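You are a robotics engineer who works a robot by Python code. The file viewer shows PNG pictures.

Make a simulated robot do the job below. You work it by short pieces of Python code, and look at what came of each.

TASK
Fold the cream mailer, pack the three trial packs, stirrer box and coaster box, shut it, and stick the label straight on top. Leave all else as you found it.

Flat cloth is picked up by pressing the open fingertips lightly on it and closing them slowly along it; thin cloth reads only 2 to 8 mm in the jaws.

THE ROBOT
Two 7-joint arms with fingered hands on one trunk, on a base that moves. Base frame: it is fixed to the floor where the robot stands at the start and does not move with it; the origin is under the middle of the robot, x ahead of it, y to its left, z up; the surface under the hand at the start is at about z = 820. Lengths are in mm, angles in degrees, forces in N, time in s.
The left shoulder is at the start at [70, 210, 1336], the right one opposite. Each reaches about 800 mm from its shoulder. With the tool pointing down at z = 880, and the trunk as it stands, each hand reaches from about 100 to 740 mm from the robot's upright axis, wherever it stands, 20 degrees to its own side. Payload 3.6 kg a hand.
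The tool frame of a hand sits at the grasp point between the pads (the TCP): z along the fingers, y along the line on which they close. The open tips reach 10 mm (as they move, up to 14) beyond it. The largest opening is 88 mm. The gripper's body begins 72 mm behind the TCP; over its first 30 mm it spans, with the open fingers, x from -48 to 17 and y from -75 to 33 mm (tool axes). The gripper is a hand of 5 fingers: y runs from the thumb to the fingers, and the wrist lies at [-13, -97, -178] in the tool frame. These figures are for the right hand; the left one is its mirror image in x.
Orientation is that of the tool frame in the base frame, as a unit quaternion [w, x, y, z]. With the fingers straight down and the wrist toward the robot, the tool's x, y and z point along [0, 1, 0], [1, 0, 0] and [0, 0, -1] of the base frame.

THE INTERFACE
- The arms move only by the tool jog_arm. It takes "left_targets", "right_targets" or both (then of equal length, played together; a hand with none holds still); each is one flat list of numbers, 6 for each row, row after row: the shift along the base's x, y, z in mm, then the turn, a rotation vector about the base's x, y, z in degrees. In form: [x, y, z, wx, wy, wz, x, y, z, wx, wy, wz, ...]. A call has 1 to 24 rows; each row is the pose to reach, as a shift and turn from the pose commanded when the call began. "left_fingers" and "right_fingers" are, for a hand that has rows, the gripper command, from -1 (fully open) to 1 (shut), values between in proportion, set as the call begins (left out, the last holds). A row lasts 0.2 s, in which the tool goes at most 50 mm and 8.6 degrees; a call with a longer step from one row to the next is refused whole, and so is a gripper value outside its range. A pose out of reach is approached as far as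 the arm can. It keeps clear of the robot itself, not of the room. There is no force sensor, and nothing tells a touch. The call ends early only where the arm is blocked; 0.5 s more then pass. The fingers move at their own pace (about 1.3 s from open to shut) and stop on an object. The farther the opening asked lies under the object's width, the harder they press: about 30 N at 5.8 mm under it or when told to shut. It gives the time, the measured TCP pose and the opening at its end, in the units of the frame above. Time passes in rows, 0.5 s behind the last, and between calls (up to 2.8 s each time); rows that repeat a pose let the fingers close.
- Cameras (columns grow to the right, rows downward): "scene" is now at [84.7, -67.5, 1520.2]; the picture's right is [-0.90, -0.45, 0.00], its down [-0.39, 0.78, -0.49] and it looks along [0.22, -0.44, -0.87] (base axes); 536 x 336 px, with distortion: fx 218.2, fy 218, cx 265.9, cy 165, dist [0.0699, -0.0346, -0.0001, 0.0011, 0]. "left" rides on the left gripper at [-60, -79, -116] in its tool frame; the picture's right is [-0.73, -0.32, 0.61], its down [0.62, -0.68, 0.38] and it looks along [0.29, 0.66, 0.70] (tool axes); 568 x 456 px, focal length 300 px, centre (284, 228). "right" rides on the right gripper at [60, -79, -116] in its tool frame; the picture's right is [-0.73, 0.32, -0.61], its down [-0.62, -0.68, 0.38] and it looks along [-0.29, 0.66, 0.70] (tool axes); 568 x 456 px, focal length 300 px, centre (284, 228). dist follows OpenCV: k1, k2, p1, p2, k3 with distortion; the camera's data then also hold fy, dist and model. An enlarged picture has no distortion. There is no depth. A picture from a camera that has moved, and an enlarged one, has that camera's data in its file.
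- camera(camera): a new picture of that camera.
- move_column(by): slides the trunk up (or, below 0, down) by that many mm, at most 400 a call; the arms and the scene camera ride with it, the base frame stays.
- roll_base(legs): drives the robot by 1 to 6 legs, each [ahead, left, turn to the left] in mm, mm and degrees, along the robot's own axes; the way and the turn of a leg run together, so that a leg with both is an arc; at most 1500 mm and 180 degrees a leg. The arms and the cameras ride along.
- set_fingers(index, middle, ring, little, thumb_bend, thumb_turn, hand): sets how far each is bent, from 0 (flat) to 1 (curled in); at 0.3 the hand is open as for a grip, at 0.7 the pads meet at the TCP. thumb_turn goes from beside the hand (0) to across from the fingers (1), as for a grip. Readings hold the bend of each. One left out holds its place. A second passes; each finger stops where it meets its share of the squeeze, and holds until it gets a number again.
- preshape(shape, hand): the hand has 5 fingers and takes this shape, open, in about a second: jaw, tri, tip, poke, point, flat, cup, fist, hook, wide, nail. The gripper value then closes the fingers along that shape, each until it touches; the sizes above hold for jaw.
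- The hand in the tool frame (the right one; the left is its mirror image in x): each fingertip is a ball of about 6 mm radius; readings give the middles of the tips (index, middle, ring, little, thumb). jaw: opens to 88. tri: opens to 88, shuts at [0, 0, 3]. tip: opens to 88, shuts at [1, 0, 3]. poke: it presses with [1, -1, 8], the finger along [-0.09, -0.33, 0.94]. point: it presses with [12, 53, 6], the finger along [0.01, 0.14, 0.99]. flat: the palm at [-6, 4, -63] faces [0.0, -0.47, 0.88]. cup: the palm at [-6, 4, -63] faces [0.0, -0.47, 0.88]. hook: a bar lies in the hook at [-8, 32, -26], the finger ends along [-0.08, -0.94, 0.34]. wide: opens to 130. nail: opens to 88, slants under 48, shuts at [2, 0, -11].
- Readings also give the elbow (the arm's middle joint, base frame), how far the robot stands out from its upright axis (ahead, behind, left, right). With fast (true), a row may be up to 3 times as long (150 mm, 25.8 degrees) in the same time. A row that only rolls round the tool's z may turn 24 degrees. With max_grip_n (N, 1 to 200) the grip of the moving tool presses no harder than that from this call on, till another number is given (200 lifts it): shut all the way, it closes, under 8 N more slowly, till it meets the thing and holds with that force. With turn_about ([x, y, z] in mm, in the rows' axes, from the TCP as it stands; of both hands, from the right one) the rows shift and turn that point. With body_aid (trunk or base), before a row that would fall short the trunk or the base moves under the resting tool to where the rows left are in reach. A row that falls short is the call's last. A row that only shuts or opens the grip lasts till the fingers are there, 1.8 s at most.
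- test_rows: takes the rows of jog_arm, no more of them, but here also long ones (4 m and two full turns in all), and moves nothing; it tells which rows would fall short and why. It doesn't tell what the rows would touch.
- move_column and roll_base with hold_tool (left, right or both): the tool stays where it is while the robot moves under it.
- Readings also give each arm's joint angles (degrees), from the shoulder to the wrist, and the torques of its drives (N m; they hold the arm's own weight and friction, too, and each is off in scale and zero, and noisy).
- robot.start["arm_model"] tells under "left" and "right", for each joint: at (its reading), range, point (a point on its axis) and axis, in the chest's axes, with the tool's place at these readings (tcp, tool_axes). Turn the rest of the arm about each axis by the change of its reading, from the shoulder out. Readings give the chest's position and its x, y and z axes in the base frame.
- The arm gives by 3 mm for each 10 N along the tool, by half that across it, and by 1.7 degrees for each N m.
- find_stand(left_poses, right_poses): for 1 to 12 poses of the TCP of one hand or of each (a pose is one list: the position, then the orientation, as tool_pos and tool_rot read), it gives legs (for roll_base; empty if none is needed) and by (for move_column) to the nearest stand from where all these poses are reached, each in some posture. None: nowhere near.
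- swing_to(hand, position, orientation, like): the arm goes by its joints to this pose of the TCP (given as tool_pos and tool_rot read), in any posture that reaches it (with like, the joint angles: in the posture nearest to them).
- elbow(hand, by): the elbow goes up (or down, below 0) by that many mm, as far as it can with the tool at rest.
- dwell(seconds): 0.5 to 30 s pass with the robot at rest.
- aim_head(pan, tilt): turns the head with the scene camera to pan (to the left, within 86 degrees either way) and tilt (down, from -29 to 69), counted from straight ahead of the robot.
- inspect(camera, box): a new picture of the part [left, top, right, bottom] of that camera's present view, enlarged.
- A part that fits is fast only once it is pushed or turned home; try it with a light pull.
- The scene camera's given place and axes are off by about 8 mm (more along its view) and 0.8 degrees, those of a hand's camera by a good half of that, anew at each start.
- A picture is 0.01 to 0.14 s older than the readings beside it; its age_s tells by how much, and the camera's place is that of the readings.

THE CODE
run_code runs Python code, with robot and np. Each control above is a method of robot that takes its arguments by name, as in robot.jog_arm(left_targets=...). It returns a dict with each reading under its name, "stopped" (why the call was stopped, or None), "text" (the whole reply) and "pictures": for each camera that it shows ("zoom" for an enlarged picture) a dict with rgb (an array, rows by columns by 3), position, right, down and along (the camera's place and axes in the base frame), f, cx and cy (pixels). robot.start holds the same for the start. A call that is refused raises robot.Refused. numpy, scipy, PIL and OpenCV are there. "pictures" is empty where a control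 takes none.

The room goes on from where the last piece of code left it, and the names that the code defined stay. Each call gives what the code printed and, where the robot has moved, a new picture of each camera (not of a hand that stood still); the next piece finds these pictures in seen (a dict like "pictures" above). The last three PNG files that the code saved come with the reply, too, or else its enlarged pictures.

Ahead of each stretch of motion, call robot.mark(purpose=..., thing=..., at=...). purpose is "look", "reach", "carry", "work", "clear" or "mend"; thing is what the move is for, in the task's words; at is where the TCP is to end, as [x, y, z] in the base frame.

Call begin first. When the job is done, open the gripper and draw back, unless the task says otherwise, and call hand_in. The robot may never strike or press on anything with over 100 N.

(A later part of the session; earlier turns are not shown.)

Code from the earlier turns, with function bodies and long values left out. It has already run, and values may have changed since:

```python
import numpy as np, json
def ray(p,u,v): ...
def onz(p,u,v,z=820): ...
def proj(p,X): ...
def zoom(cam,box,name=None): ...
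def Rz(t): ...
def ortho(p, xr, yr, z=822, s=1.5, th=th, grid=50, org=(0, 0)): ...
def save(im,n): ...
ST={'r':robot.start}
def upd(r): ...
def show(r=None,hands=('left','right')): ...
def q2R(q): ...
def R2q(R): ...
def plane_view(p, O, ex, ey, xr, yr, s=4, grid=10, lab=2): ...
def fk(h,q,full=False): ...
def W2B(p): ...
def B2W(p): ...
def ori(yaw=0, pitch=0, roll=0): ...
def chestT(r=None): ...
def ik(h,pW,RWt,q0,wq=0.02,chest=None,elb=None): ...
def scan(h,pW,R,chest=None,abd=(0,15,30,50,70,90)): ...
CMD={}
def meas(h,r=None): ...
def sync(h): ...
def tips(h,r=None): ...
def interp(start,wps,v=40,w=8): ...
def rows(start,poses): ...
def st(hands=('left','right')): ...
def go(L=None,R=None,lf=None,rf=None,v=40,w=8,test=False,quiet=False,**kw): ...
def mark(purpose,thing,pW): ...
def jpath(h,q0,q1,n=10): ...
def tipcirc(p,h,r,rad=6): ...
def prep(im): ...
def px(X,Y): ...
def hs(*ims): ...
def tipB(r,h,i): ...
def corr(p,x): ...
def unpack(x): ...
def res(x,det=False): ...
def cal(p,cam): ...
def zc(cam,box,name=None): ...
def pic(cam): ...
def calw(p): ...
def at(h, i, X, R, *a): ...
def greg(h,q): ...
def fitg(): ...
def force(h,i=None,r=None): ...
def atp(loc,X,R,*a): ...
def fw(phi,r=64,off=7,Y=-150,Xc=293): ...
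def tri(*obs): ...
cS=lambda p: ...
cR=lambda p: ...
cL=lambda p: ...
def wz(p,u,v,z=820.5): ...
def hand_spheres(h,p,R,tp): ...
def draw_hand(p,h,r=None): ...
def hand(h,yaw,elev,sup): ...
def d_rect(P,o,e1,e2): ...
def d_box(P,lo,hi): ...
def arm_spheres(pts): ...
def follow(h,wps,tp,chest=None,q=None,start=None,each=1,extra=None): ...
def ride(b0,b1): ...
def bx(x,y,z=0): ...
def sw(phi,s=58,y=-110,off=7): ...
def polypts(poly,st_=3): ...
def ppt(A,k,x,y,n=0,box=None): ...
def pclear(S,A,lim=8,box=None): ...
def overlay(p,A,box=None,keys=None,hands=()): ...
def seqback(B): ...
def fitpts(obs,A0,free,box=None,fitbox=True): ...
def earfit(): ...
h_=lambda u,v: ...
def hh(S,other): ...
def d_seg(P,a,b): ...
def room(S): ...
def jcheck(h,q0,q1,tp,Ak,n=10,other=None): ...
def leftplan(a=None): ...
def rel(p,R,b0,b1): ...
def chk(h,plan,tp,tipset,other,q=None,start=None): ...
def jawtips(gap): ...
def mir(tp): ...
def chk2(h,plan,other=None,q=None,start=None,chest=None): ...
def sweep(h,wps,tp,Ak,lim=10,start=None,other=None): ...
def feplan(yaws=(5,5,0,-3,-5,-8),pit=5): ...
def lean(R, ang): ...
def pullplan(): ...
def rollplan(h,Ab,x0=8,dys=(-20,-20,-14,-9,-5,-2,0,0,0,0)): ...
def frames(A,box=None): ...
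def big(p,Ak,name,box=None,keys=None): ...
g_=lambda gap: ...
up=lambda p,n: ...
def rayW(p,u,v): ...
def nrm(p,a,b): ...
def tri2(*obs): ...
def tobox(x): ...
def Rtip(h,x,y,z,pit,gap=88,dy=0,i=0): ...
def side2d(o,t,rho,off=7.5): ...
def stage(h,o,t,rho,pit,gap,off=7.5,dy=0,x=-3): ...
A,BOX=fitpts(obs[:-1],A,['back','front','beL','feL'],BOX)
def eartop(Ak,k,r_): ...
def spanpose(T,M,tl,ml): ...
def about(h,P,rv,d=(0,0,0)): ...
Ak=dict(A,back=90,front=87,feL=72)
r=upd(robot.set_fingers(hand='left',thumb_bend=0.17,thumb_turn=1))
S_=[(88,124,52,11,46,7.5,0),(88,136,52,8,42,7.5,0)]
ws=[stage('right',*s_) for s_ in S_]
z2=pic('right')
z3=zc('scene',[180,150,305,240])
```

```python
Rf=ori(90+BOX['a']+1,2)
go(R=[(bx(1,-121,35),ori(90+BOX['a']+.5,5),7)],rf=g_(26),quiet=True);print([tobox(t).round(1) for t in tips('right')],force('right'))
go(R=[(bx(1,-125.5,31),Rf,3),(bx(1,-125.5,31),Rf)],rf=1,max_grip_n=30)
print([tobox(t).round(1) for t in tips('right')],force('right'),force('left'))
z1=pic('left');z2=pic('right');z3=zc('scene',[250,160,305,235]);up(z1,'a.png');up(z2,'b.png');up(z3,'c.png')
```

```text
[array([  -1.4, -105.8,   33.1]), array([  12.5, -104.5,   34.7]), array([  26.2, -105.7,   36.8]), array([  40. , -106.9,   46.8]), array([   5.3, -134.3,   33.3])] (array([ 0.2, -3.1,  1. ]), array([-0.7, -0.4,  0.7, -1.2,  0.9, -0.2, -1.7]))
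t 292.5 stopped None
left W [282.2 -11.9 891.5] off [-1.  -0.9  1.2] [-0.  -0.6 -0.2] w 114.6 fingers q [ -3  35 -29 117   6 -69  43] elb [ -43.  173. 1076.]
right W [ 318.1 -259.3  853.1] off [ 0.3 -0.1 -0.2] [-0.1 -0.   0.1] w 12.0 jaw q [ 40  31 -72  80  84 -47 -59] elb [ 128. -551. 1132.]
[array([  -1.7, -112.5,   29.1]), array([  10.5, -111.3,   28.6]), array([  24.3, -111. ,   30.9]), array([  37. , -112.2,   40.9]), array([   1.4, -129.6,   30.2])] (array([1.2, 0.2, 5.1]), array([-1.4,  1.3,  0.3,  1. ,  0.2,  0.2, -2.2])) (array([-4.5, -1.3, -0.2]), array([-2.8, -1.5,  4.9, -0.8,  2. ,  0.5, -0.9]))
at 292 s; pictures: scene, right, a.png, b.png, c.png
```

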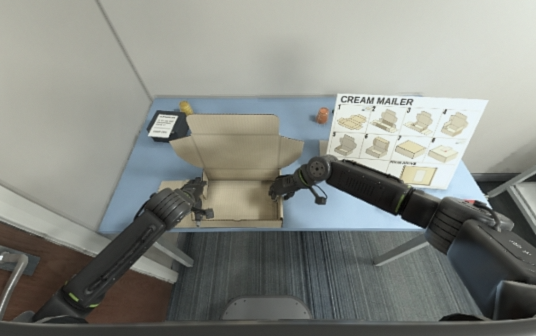

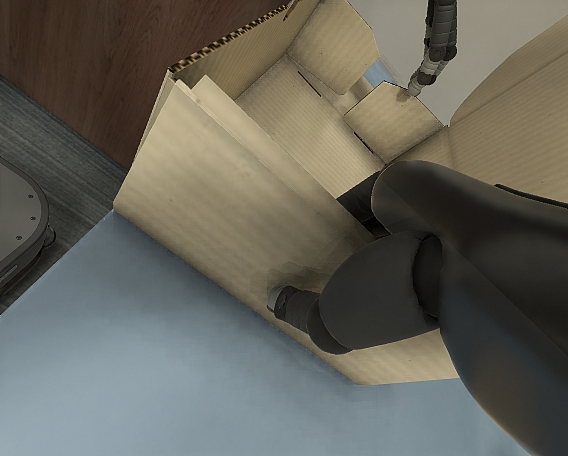

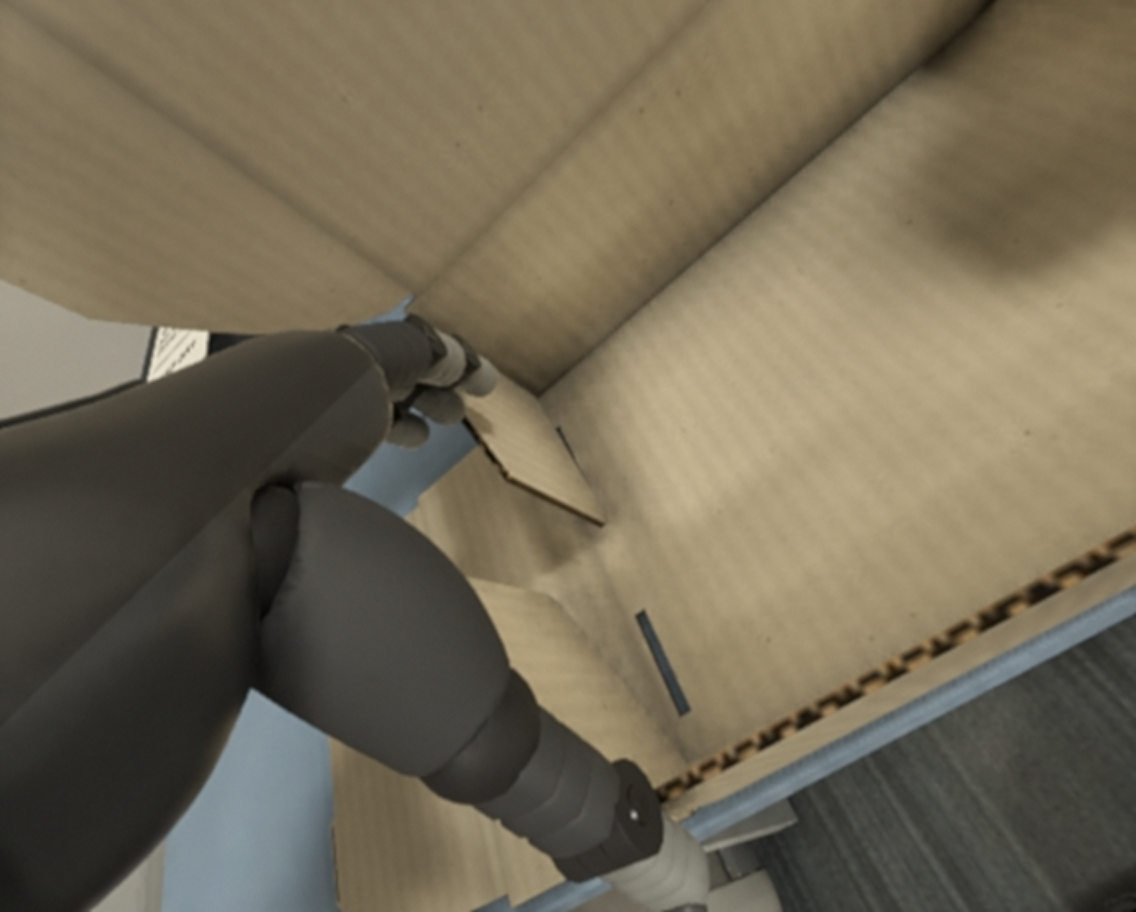

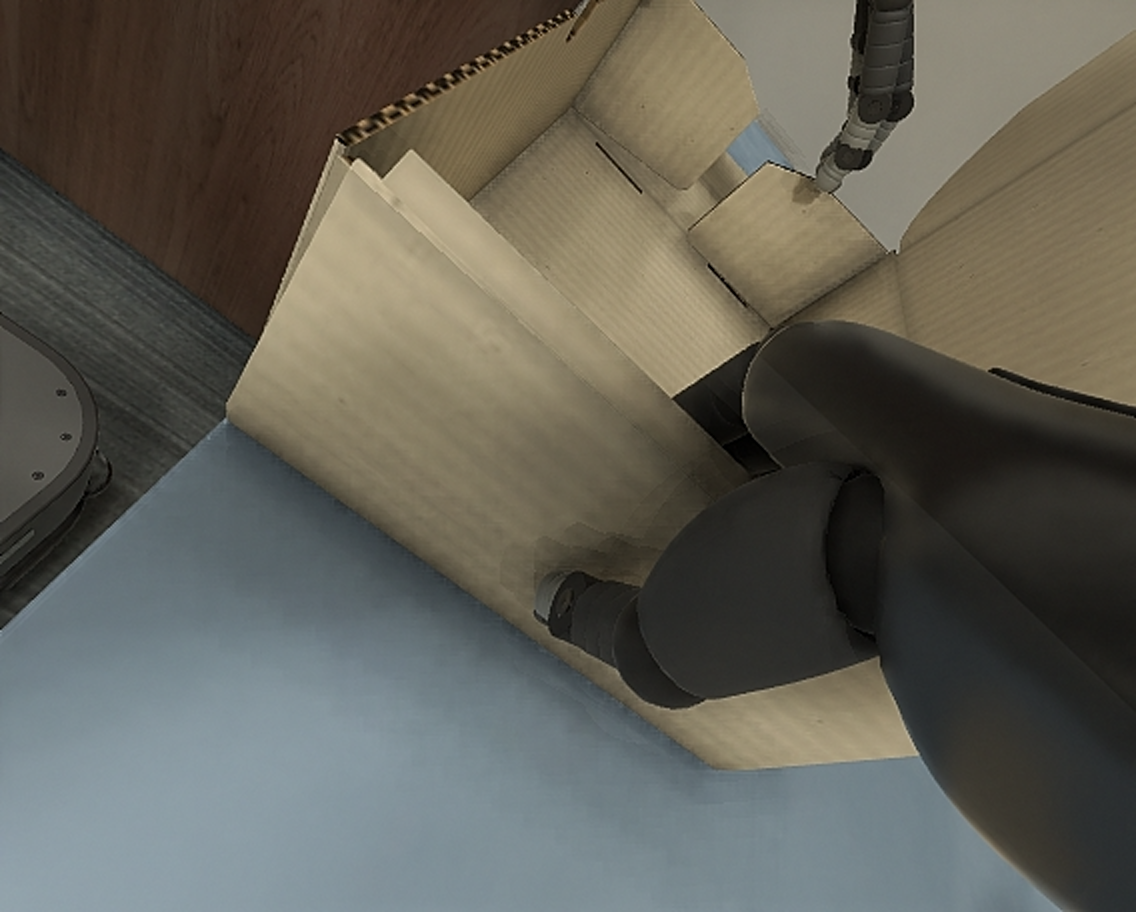

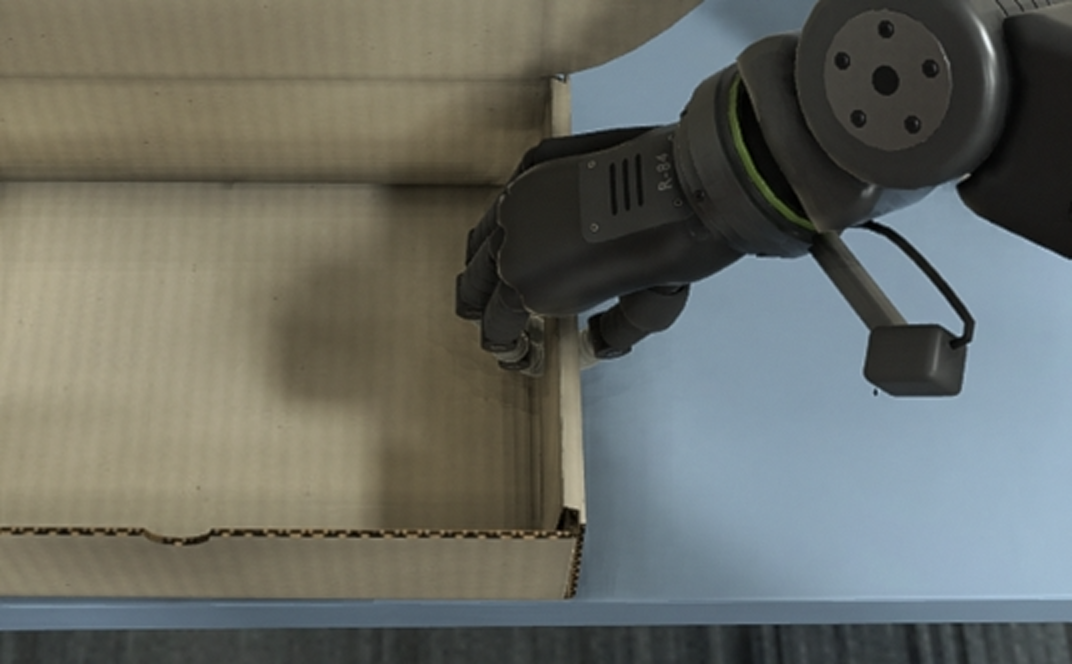

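```python
z3=zc('scene',[268,195,298,230]);up(z3,'c.png');print(ST['r']['right_fingertips'],ST['r']['right_bend'])
z4=zc('scene',[185,160,305,240]);up(z4,'a.png')
```

```text
[[2.8, 13.1, 2.1], [-9.5, 14.1, 2.7], [-23.3, 14.2, 0.4], [-35.9, 13.1, -9.7], [0.0, -4.0, 0.5]] [0.65, 0.64, 0.64, 0.65, 0.69, 1.0]
at 292 s; pictures: c.png, a.png
```

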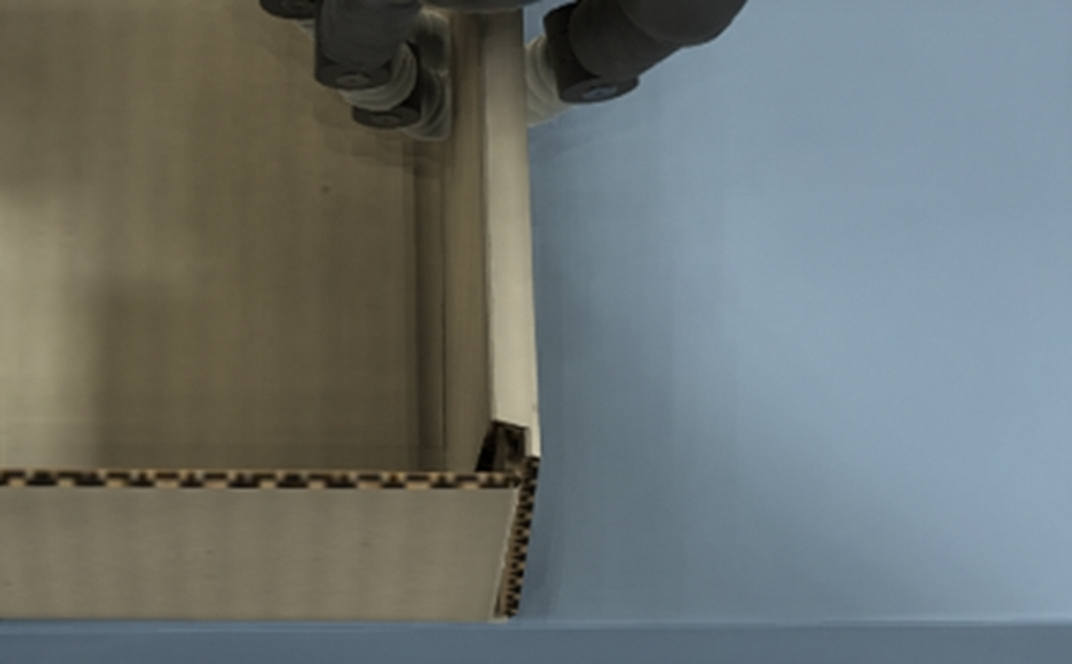

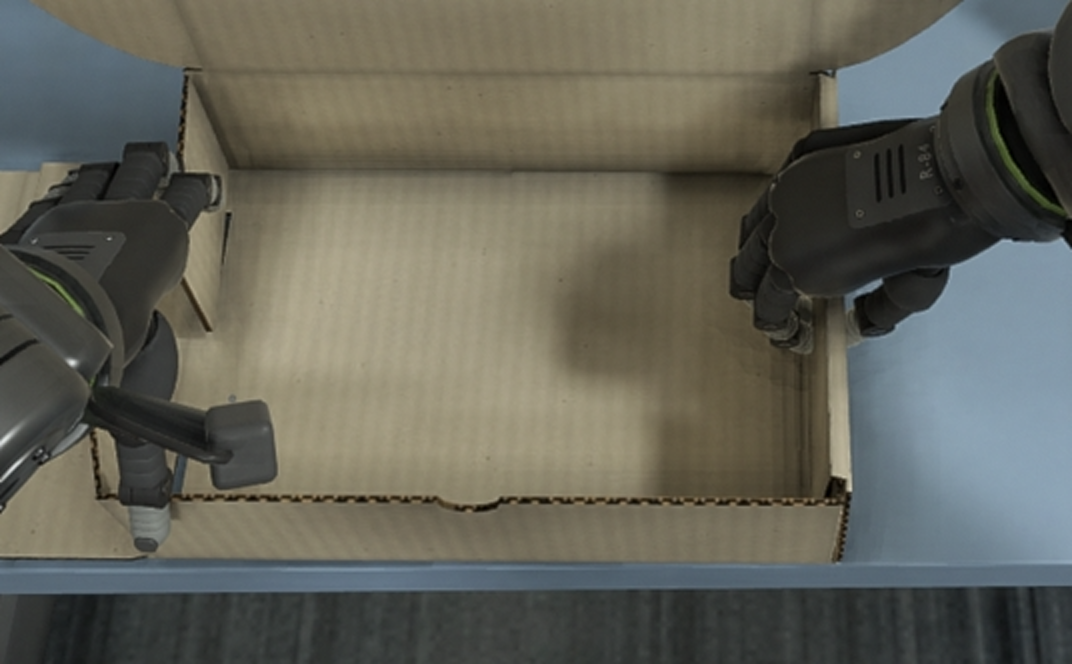

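```python
mark('work','right side wall of the mailer',CMD['right'][0])
go(R=[(CMD['right'][0]+[0,4,0],CMD['right'][1])]*2,rf=g_(34));print([tobox(t).round(1) for t in tips('right')])
z3=zc('scene',[268,195,298,230]);up(z3,'c.png');z2=pic('right');up(z2,'b.png')
```

```text
t 293.5 stopped None
left W [282.1 -11.4 891.5] off [-1.1 -0.3  1.2] [-0.  -0.6 -0.2] w 114.5 fingers q [ -3  35 -29 117   6 -69  43] elb [ -43.  173. 1076.]
right W [ 318.3 -255.6  853. ] off [ 0.5 -0.5 -0.3] [ 0.1 -0.1 -0.3] w 35.8 jaw q [ 40  31 -72  80  84 -47 -59] elb [ 128. -549. 1130.]
[array([ -2.3, -95.1,  29. ]), array([  9.5, -94.8,  28.8]), array([ 24.4, -97.2,  30.9]), array([ 36.8, -97.7,  41.8]), array([   2. , -142.9,   28.6])]
at 294 s; pictures: scene, right, c.png, b.png
```

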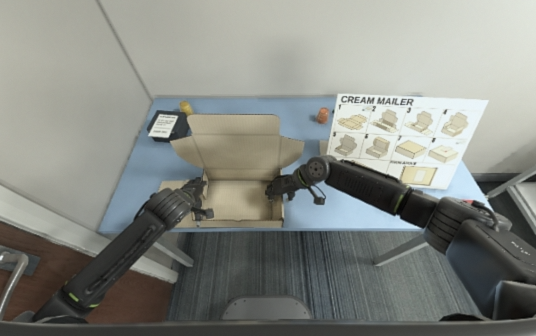

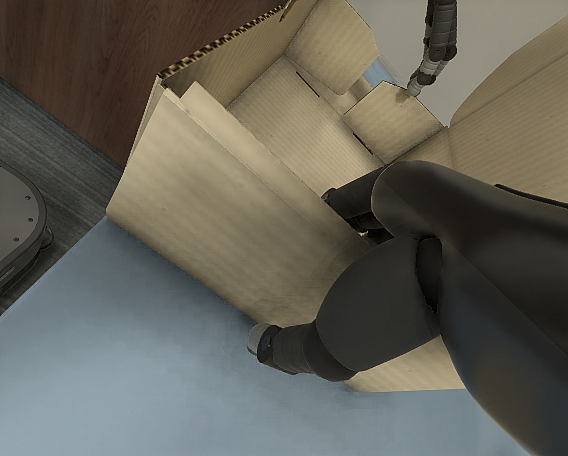

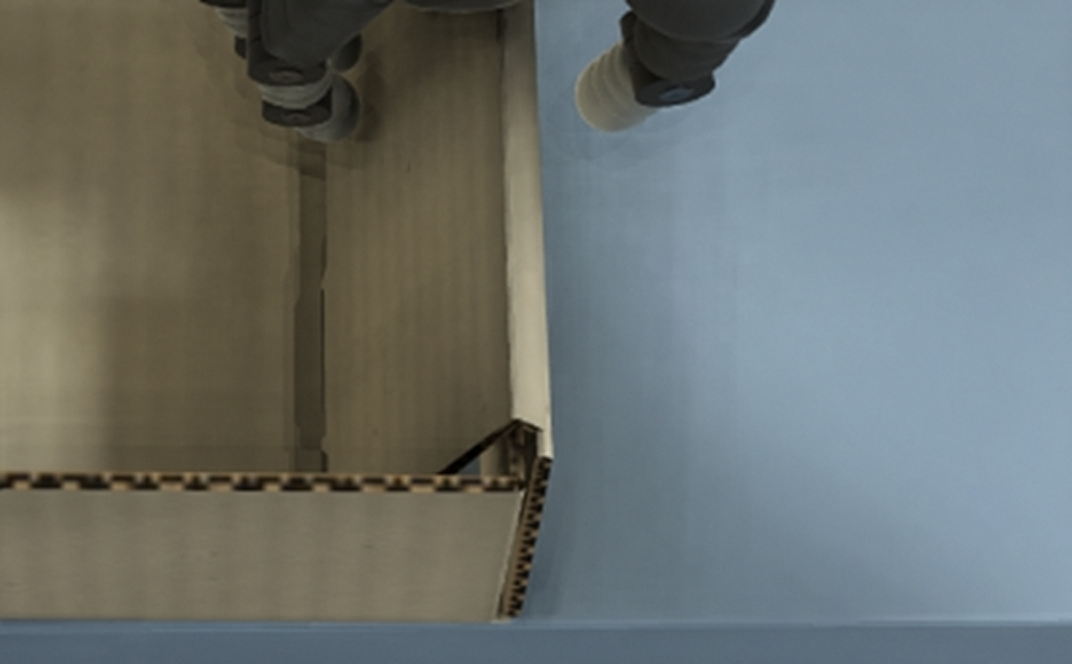

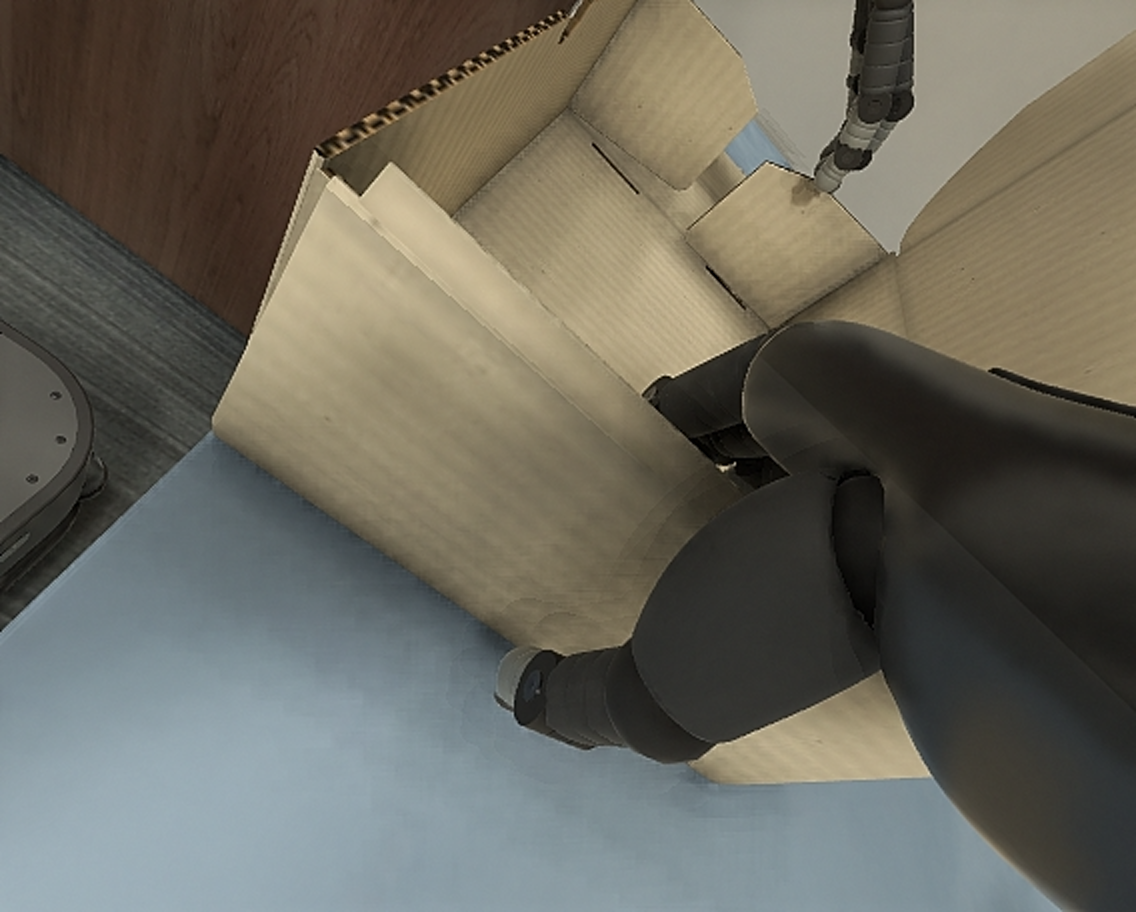

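```python
p1=CMD['right'][0].copy();R1=CMD['right'][1]
mark('work','right side wall of the mailer',p1+[0,0,-15])
go(R=[(p1+[0,-1,0],R1)]*3,rf=1,max_grip_n=12,quiet=True);print([tobox(t).round(1) for t in tips('right')],ST['r']['right_width'],force('right'))
go(R=[(p1+[0,-1,-16],R1,4)]);print([tobox(t).round(1) for t in tips('right')],force('right'))
z3=zc('scene',[268,195,298,230]);up(z3,'c.png');z2=pic('right');up(z2,'b.png')
```

```text
[array([  -3.4, -103.7,   27.1]), array([  10.7, -102. ,   28.4]), array([  23.9, -102.5,   29.9]), array([  37.4, -102.7,   39.3]), array([   1.4, -126.7,   27.6])] 21.2 (array([0.5, 0.4, 4.7]), array([-1.6,  1. ,  0.9, -1.1,  1.2,  0.4, -0.5]))
t 297.7 stopped None
left W [281.5 -12.4 891.4] off [-1.7 -1.3  1.1] [ 0.1 -0.5 -0.2] w 114.6 fingers q [ -3  35 -29 117   6 -69  43] elb [ -47.  173. 1075.]
right W [ 319.2 -257.2  840.7] off [ 1.5 -1.   3.4] [ 0.4 -0.3 -0.3] w 17.4 jaw q [ 39  30 -72  77  85 -46 -62] elb [ 127. -545. 1123.]
[array([  -3. , -106.6,   16.5]), array([  11.5, -105.9,   16.7]), array([  25.3, -105.6,   20.2]), array([  38.1, -105.8,   29.2]), array([   1.9, -127.5,   18. ])] (array([-0.2,  3.6, -9.9]), array([-1. ,  0.9,  0.5, -1.4,  1.5,  0.3, -1.5]))
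at 298 s; pictures: scene, right, c.png, b.png
```

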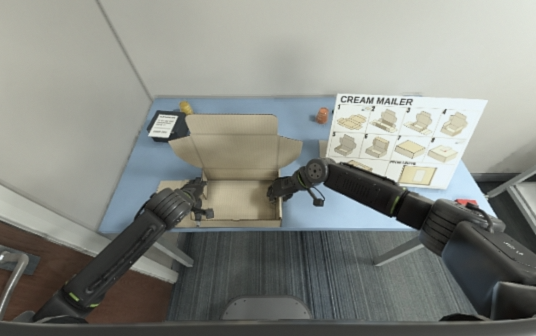

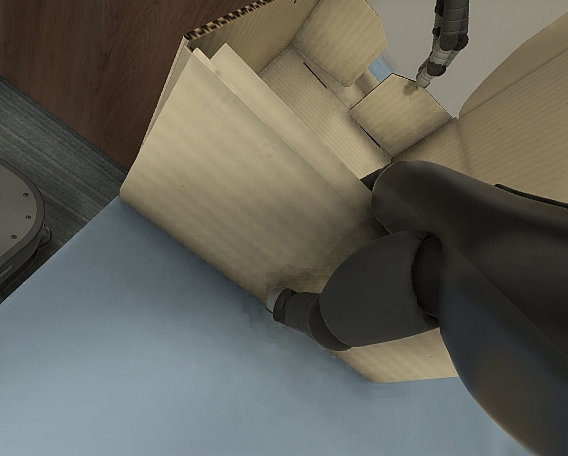

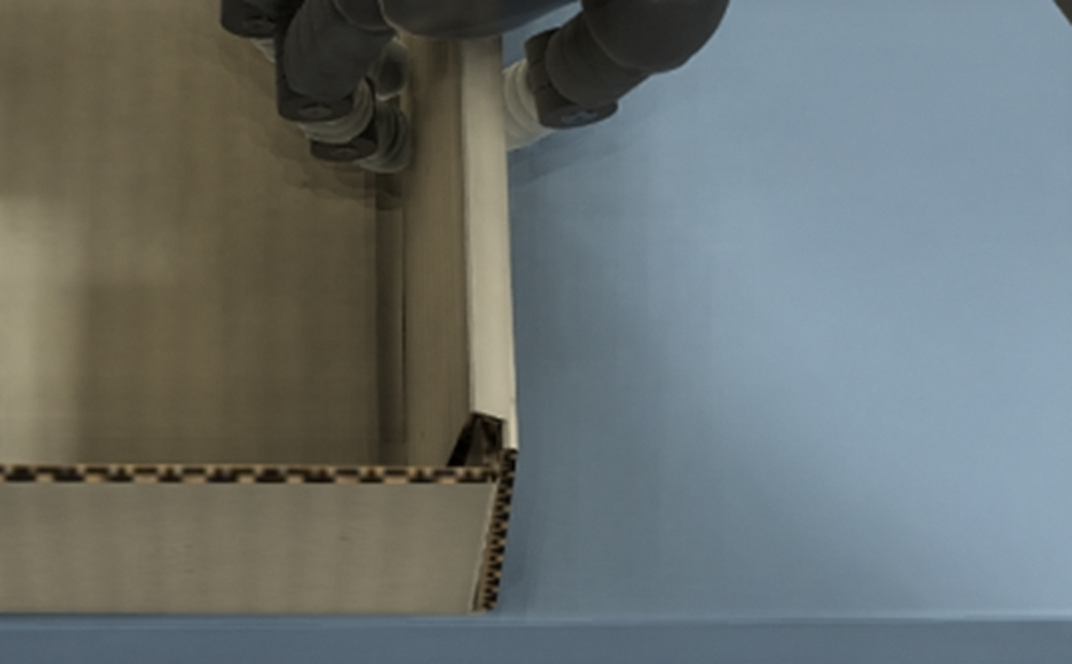

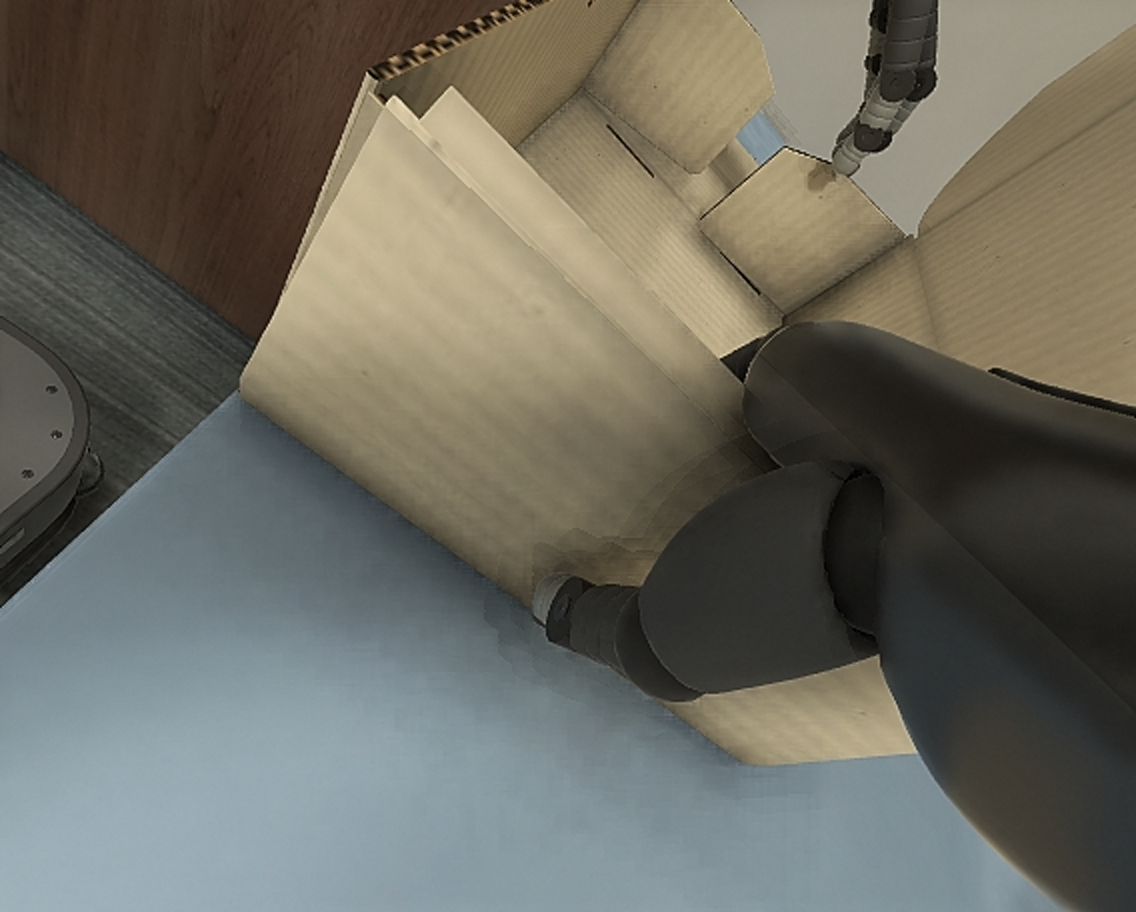

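```python
go(R=[CMD['right']]*2,rf=1,max_grip_n=40);print([tobox(t).round(1) for t in tips('right')],force('right'),ST['r']['right_fingertips'])
z3=zc('scene',[268,195,298,230]);up(z3,'c.png');z2=zc('right',[150,10,290,122]);up(z2,'b.png')
```

```text
t 298.6 stopped None
left W [281.6 -12.5 891.4] off [-1.5 -1.4  1.1] [ 0.1 -0.5 -0.2] w 114.7 fingers q [ -3  35 -29 117   6 -69  43] elb [ -47.  173. 1075.]
right W [ 318.3 -257.9  840.9] off [ 0.6 -1.8  3.6] [-0.2 -0.4 -0.4] w 14.6 jaw q [ 39  30 -72  77  84 -46 -61] elb [ 126. -541. 1124.]
[array([  -4.6, -111.3,   17. ]), array([  10.1, -110.4,   18.2]), array([  25.2, -108.4,   19.8]), array([  37.5, -107.4,   30. ]), array([   1.7, -125.9,   17.5])] (array([-0.4,  5.3, -6.3]), array([-0.9, -0.6,  1.1, -0.9,  0.7, -0.4, -2.3])) [[6.0, 13.0, 2.0], [-8.7, 13.7, 0.9], [-23.8, 15.6, -0.6], [-36.2, 16.8, -10.6], [-0.1, -1.7, 1.0]]
at 299 s; pictures: scene, c.png, b.png
```

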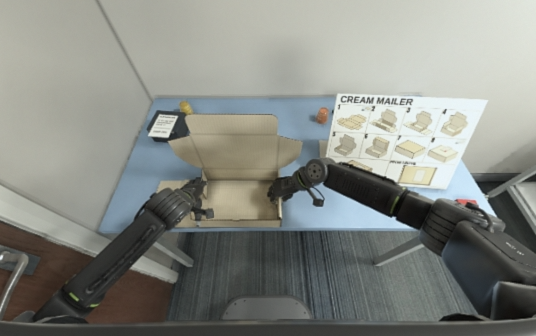

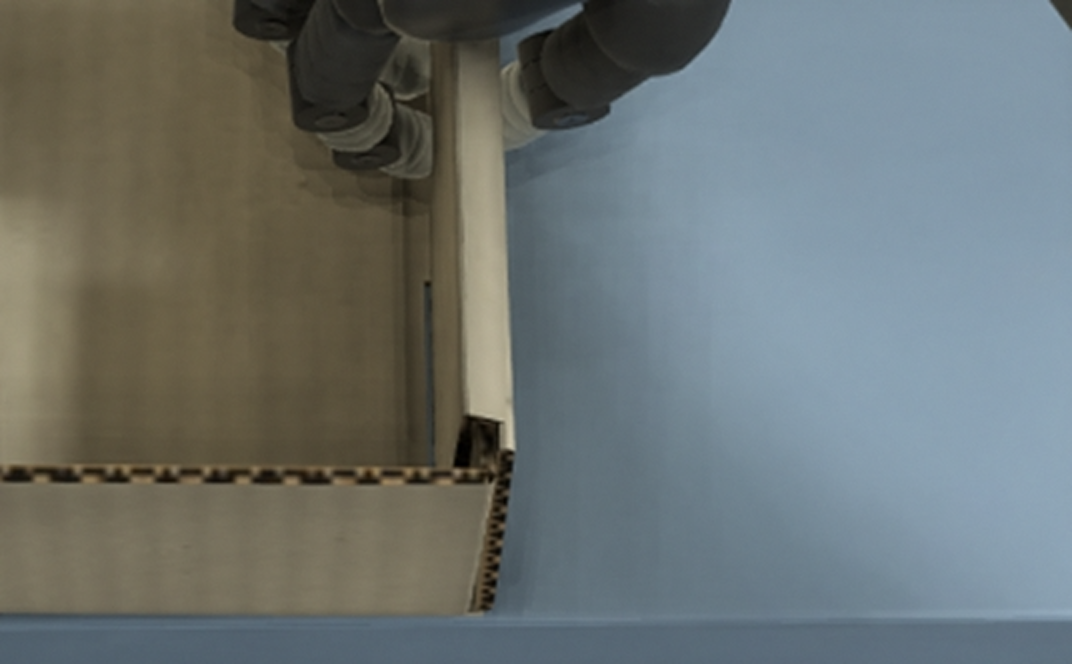

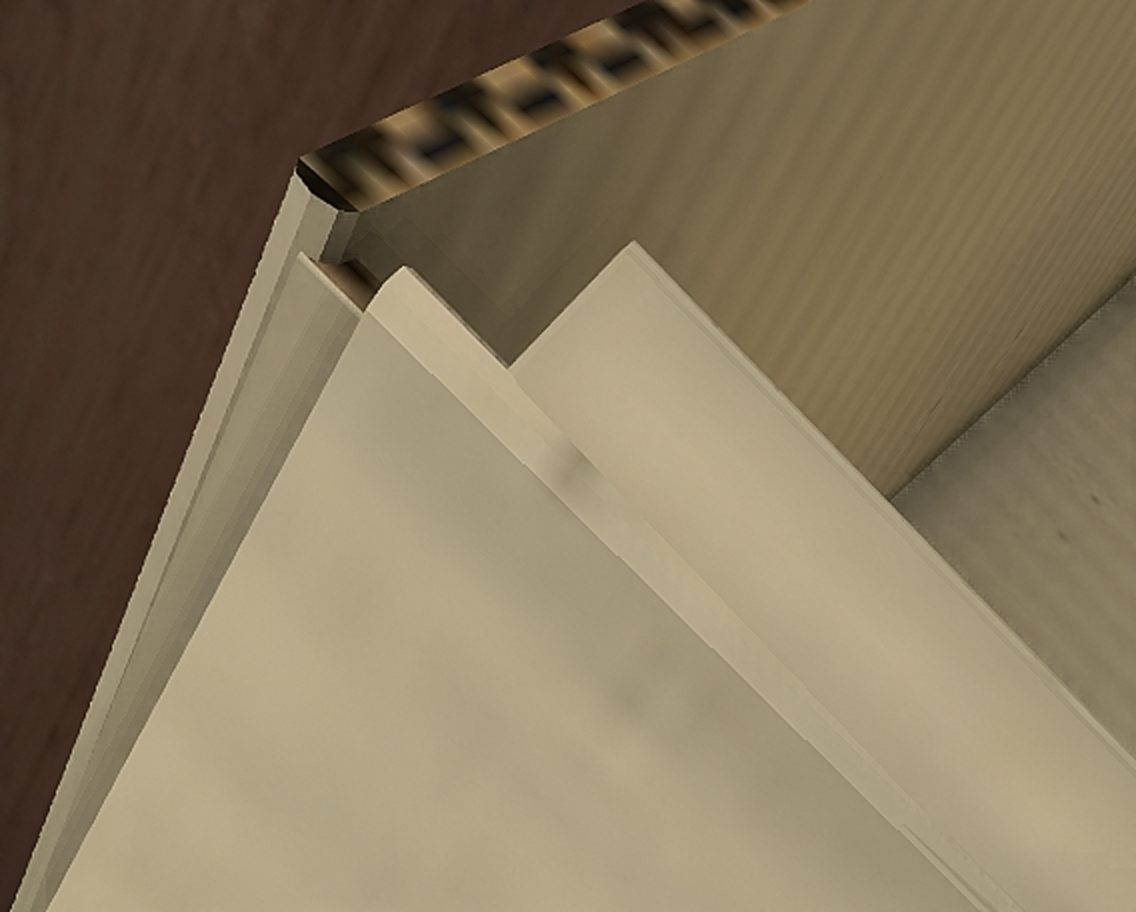

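```python
go(R=[(CMD['right'][0]+[0,2,8],CMD['right'][1],5)]*2,rf=g_(32));print([tobox(t).round(1) for t in tips('right')])
z3=zc('scene',[268,195,298,230]);up(z3,'c.png');z4=zc('scene',[185,160,305,240]);up(z4,'a.png')
```

```text
t 299.9 stopped None
left W [283.5 -11.8 891.7] off [ 0.3 -0.7  1.4] [-0.  -0.6 -0.2] w 114.7 fingers q [ -3  35 -29 117   6 -68  43] elb [ -47.  169. 1076.]
right W [ 319.  -253.1  844.9] off [ 1.2  1.  -0.4] [ 0.1 -0.1 -0.3] w 41.1 jaw q [ 40  30 -73  78  85 -46 -60] elb [ 128. -542. 1129.]
[array([ -3.6, -89.9,  21. ]), array([ 10.7, -90.8,  20.5]), array([ 24.8, -93. ,  23.1]), array([ 37.6, -94.9,  34. ]), array([   1.7, -143. ,   20. ])]
at 300 s; pictures: scene, right, c.png, a.png
```

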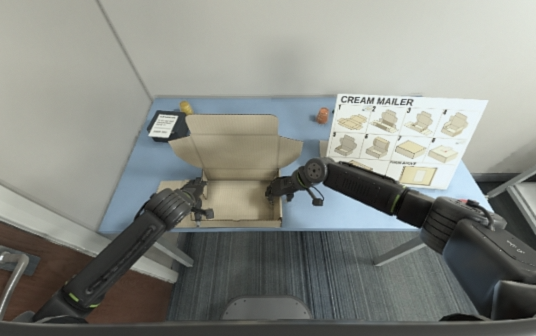

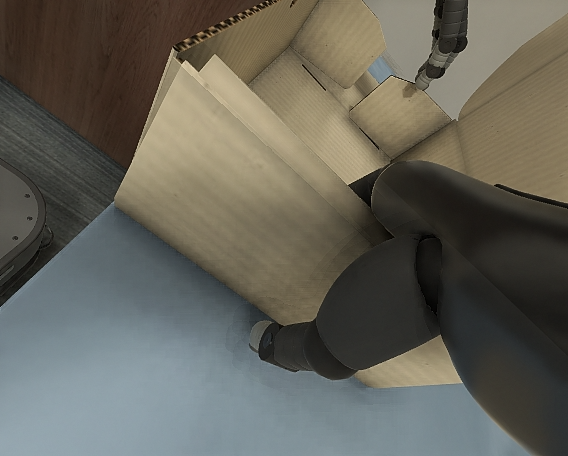

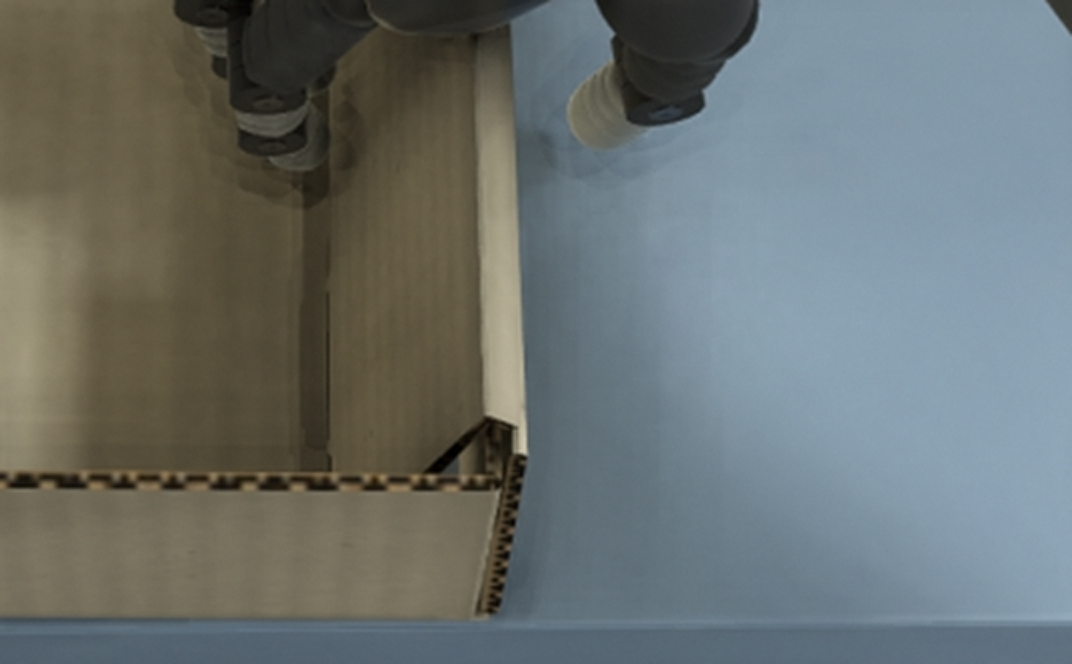

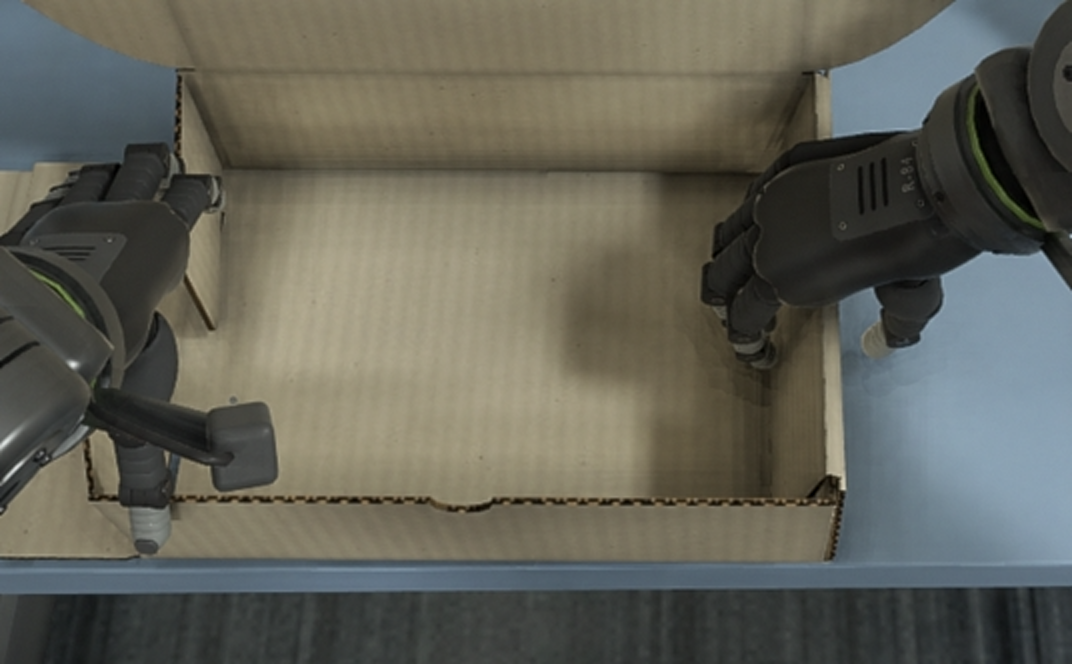

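```python
obs=[(z4,'front',(-164.5,130),h_(90,495)),(z4,'front',(-164.5,-130),h_(835,503)),(z4,'base',(-87.5,-131.5),h_(831,559)),(z4,'back',(164.5,130),h_(181,70)),(z4,'back',(164.5,-130),h_(820,73)),(z4,'base',(87.5,131.5),h_(225,167))]
A,BOX=fitpts(obs,dict(A,back=89,front=87),['back','front'],BOX)
def onx(p,uv,x):
    o,d=rayW(p,*uv);o=tobox(o);d=Rz(np.radians(-BOX['a']))@d;return (o+d*(x-o[0])/d[0]).round(1)
def ony(p,uv,y):
    o,d=rayW(p,*uv);o=tobox(o);d=Rz(np.radians(-BOX['a']))@d;return (o+d*(y-o[1])/d[1]).round(1)
print(tobox(rayW(z2,0,0)[0]))
pr=zc('right',[150,10,290,122]);up(pr,'b.png')
for x in(-84,-85.5,-87):print(x,onx(z2,h_(510,367),x),onx(z2,h_(635,242),x))
print(ony(z2,h_(368,318),-134.5),ony(z2,h_(405,268),-133),ony(z2,h_(300,165),-131.5))
print([tobox(t).round(1) for t in tips('right')])
```

```text
fit {'back': 89.2, 'front': 86.3} [ 324.2 -122.9] -0.8 res [2.1 0.2 1.3 0.5 0.7 2.1]
[ -65.75020091 -212.64608193  125.14693706]
-84 [ -84.  -134.1   78.8] [ -84.  -128.2   81.9]
-85.5 [ -85.5 -127.6   74.9] [ -85.5 -121.2   78.4]
-87 [ -87.  -121.1   71.1] [ -87.  -114.3   74.8]
[ -88.3 -134.5   76.6] [ -88.4 -133.    78. ] [ -93.1 -131.5   77. ]
[array([  -8.6, -100.7,   21. ]), array([   5.7, -101.8,   20.5]), array([  19.8, -104.2,   23.1]), array([  32.6, -106.3,   34. ]), array([  -4. , -153.8,   20. ])]
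at 300 s; pictures: b.png
```

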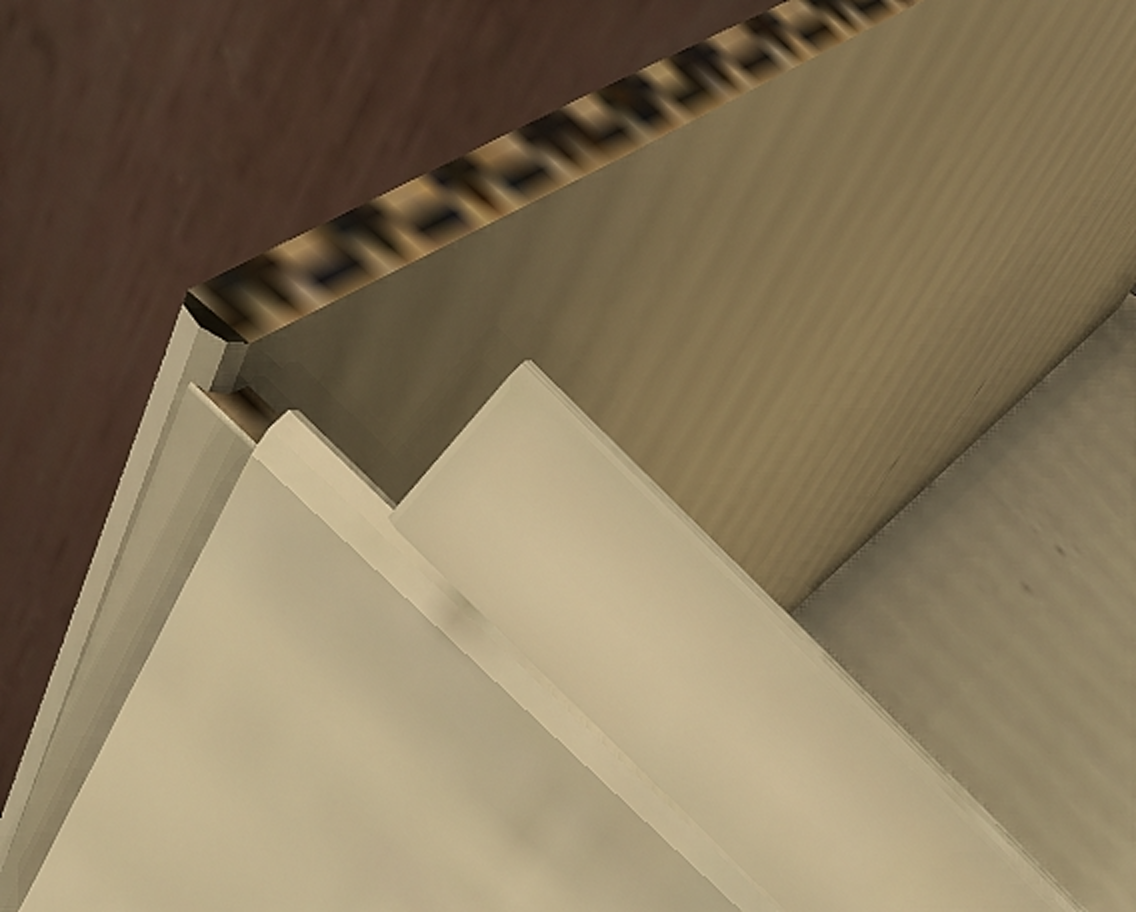

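```python
Rf=ori(90+BOX['a'],0)
mark('work','right side wall of the mailer',bx(-6,-133,9))
go(R=[(bx(-6,-133,21),Rf,5),(bx(-6,-133,9),Rf,4)],rf=g_(24),max_grip_n=40);print([tobox(t).round(1) for t in tips('right')],force('right'),tobox(meas('right')[0]))
z3=zc('scene',[268,195,298,230]);up(z3,'c.png');pr=zc('right',[150,0,290,112]);up(pr,'b.png')
```

```text
t 301.9 stopped None
left W [282.  -11.3 891.8] off [-1.2 -0.2  1.5] [-0.  -0.6 -0.2] w 114.7 fingers q [ -3  35 -29 117   6 -68  43] elb [ -43.  169. 1074.]
right W [ 319.1 -253.9  834.6] off [2.8 1.8 3.3] [ 0.1 -0.8 -0.1] w 16.8 jaw q [ 40  28 -74  76  83 -46 -59] elb [ 134. -535. 1125.]
[array([  -8.1, -117.5,    9.3]), array([   6. , -114.9,    9.7]), array([  19.4, -117.2,   12.6]), array([  31.9, -117.8,   22.9]), array([  -3.5, -142.3,   10.2])] (array([-0.9, -3.8, -8. ]), array([-1.1,  0.8,  0.2,  1.5,  0. , -0.2, -4.3])) [  -3.26796988 -131.12260221   12.3       ]
at 302 s; pictures: scene, right, c.png, b.png
```

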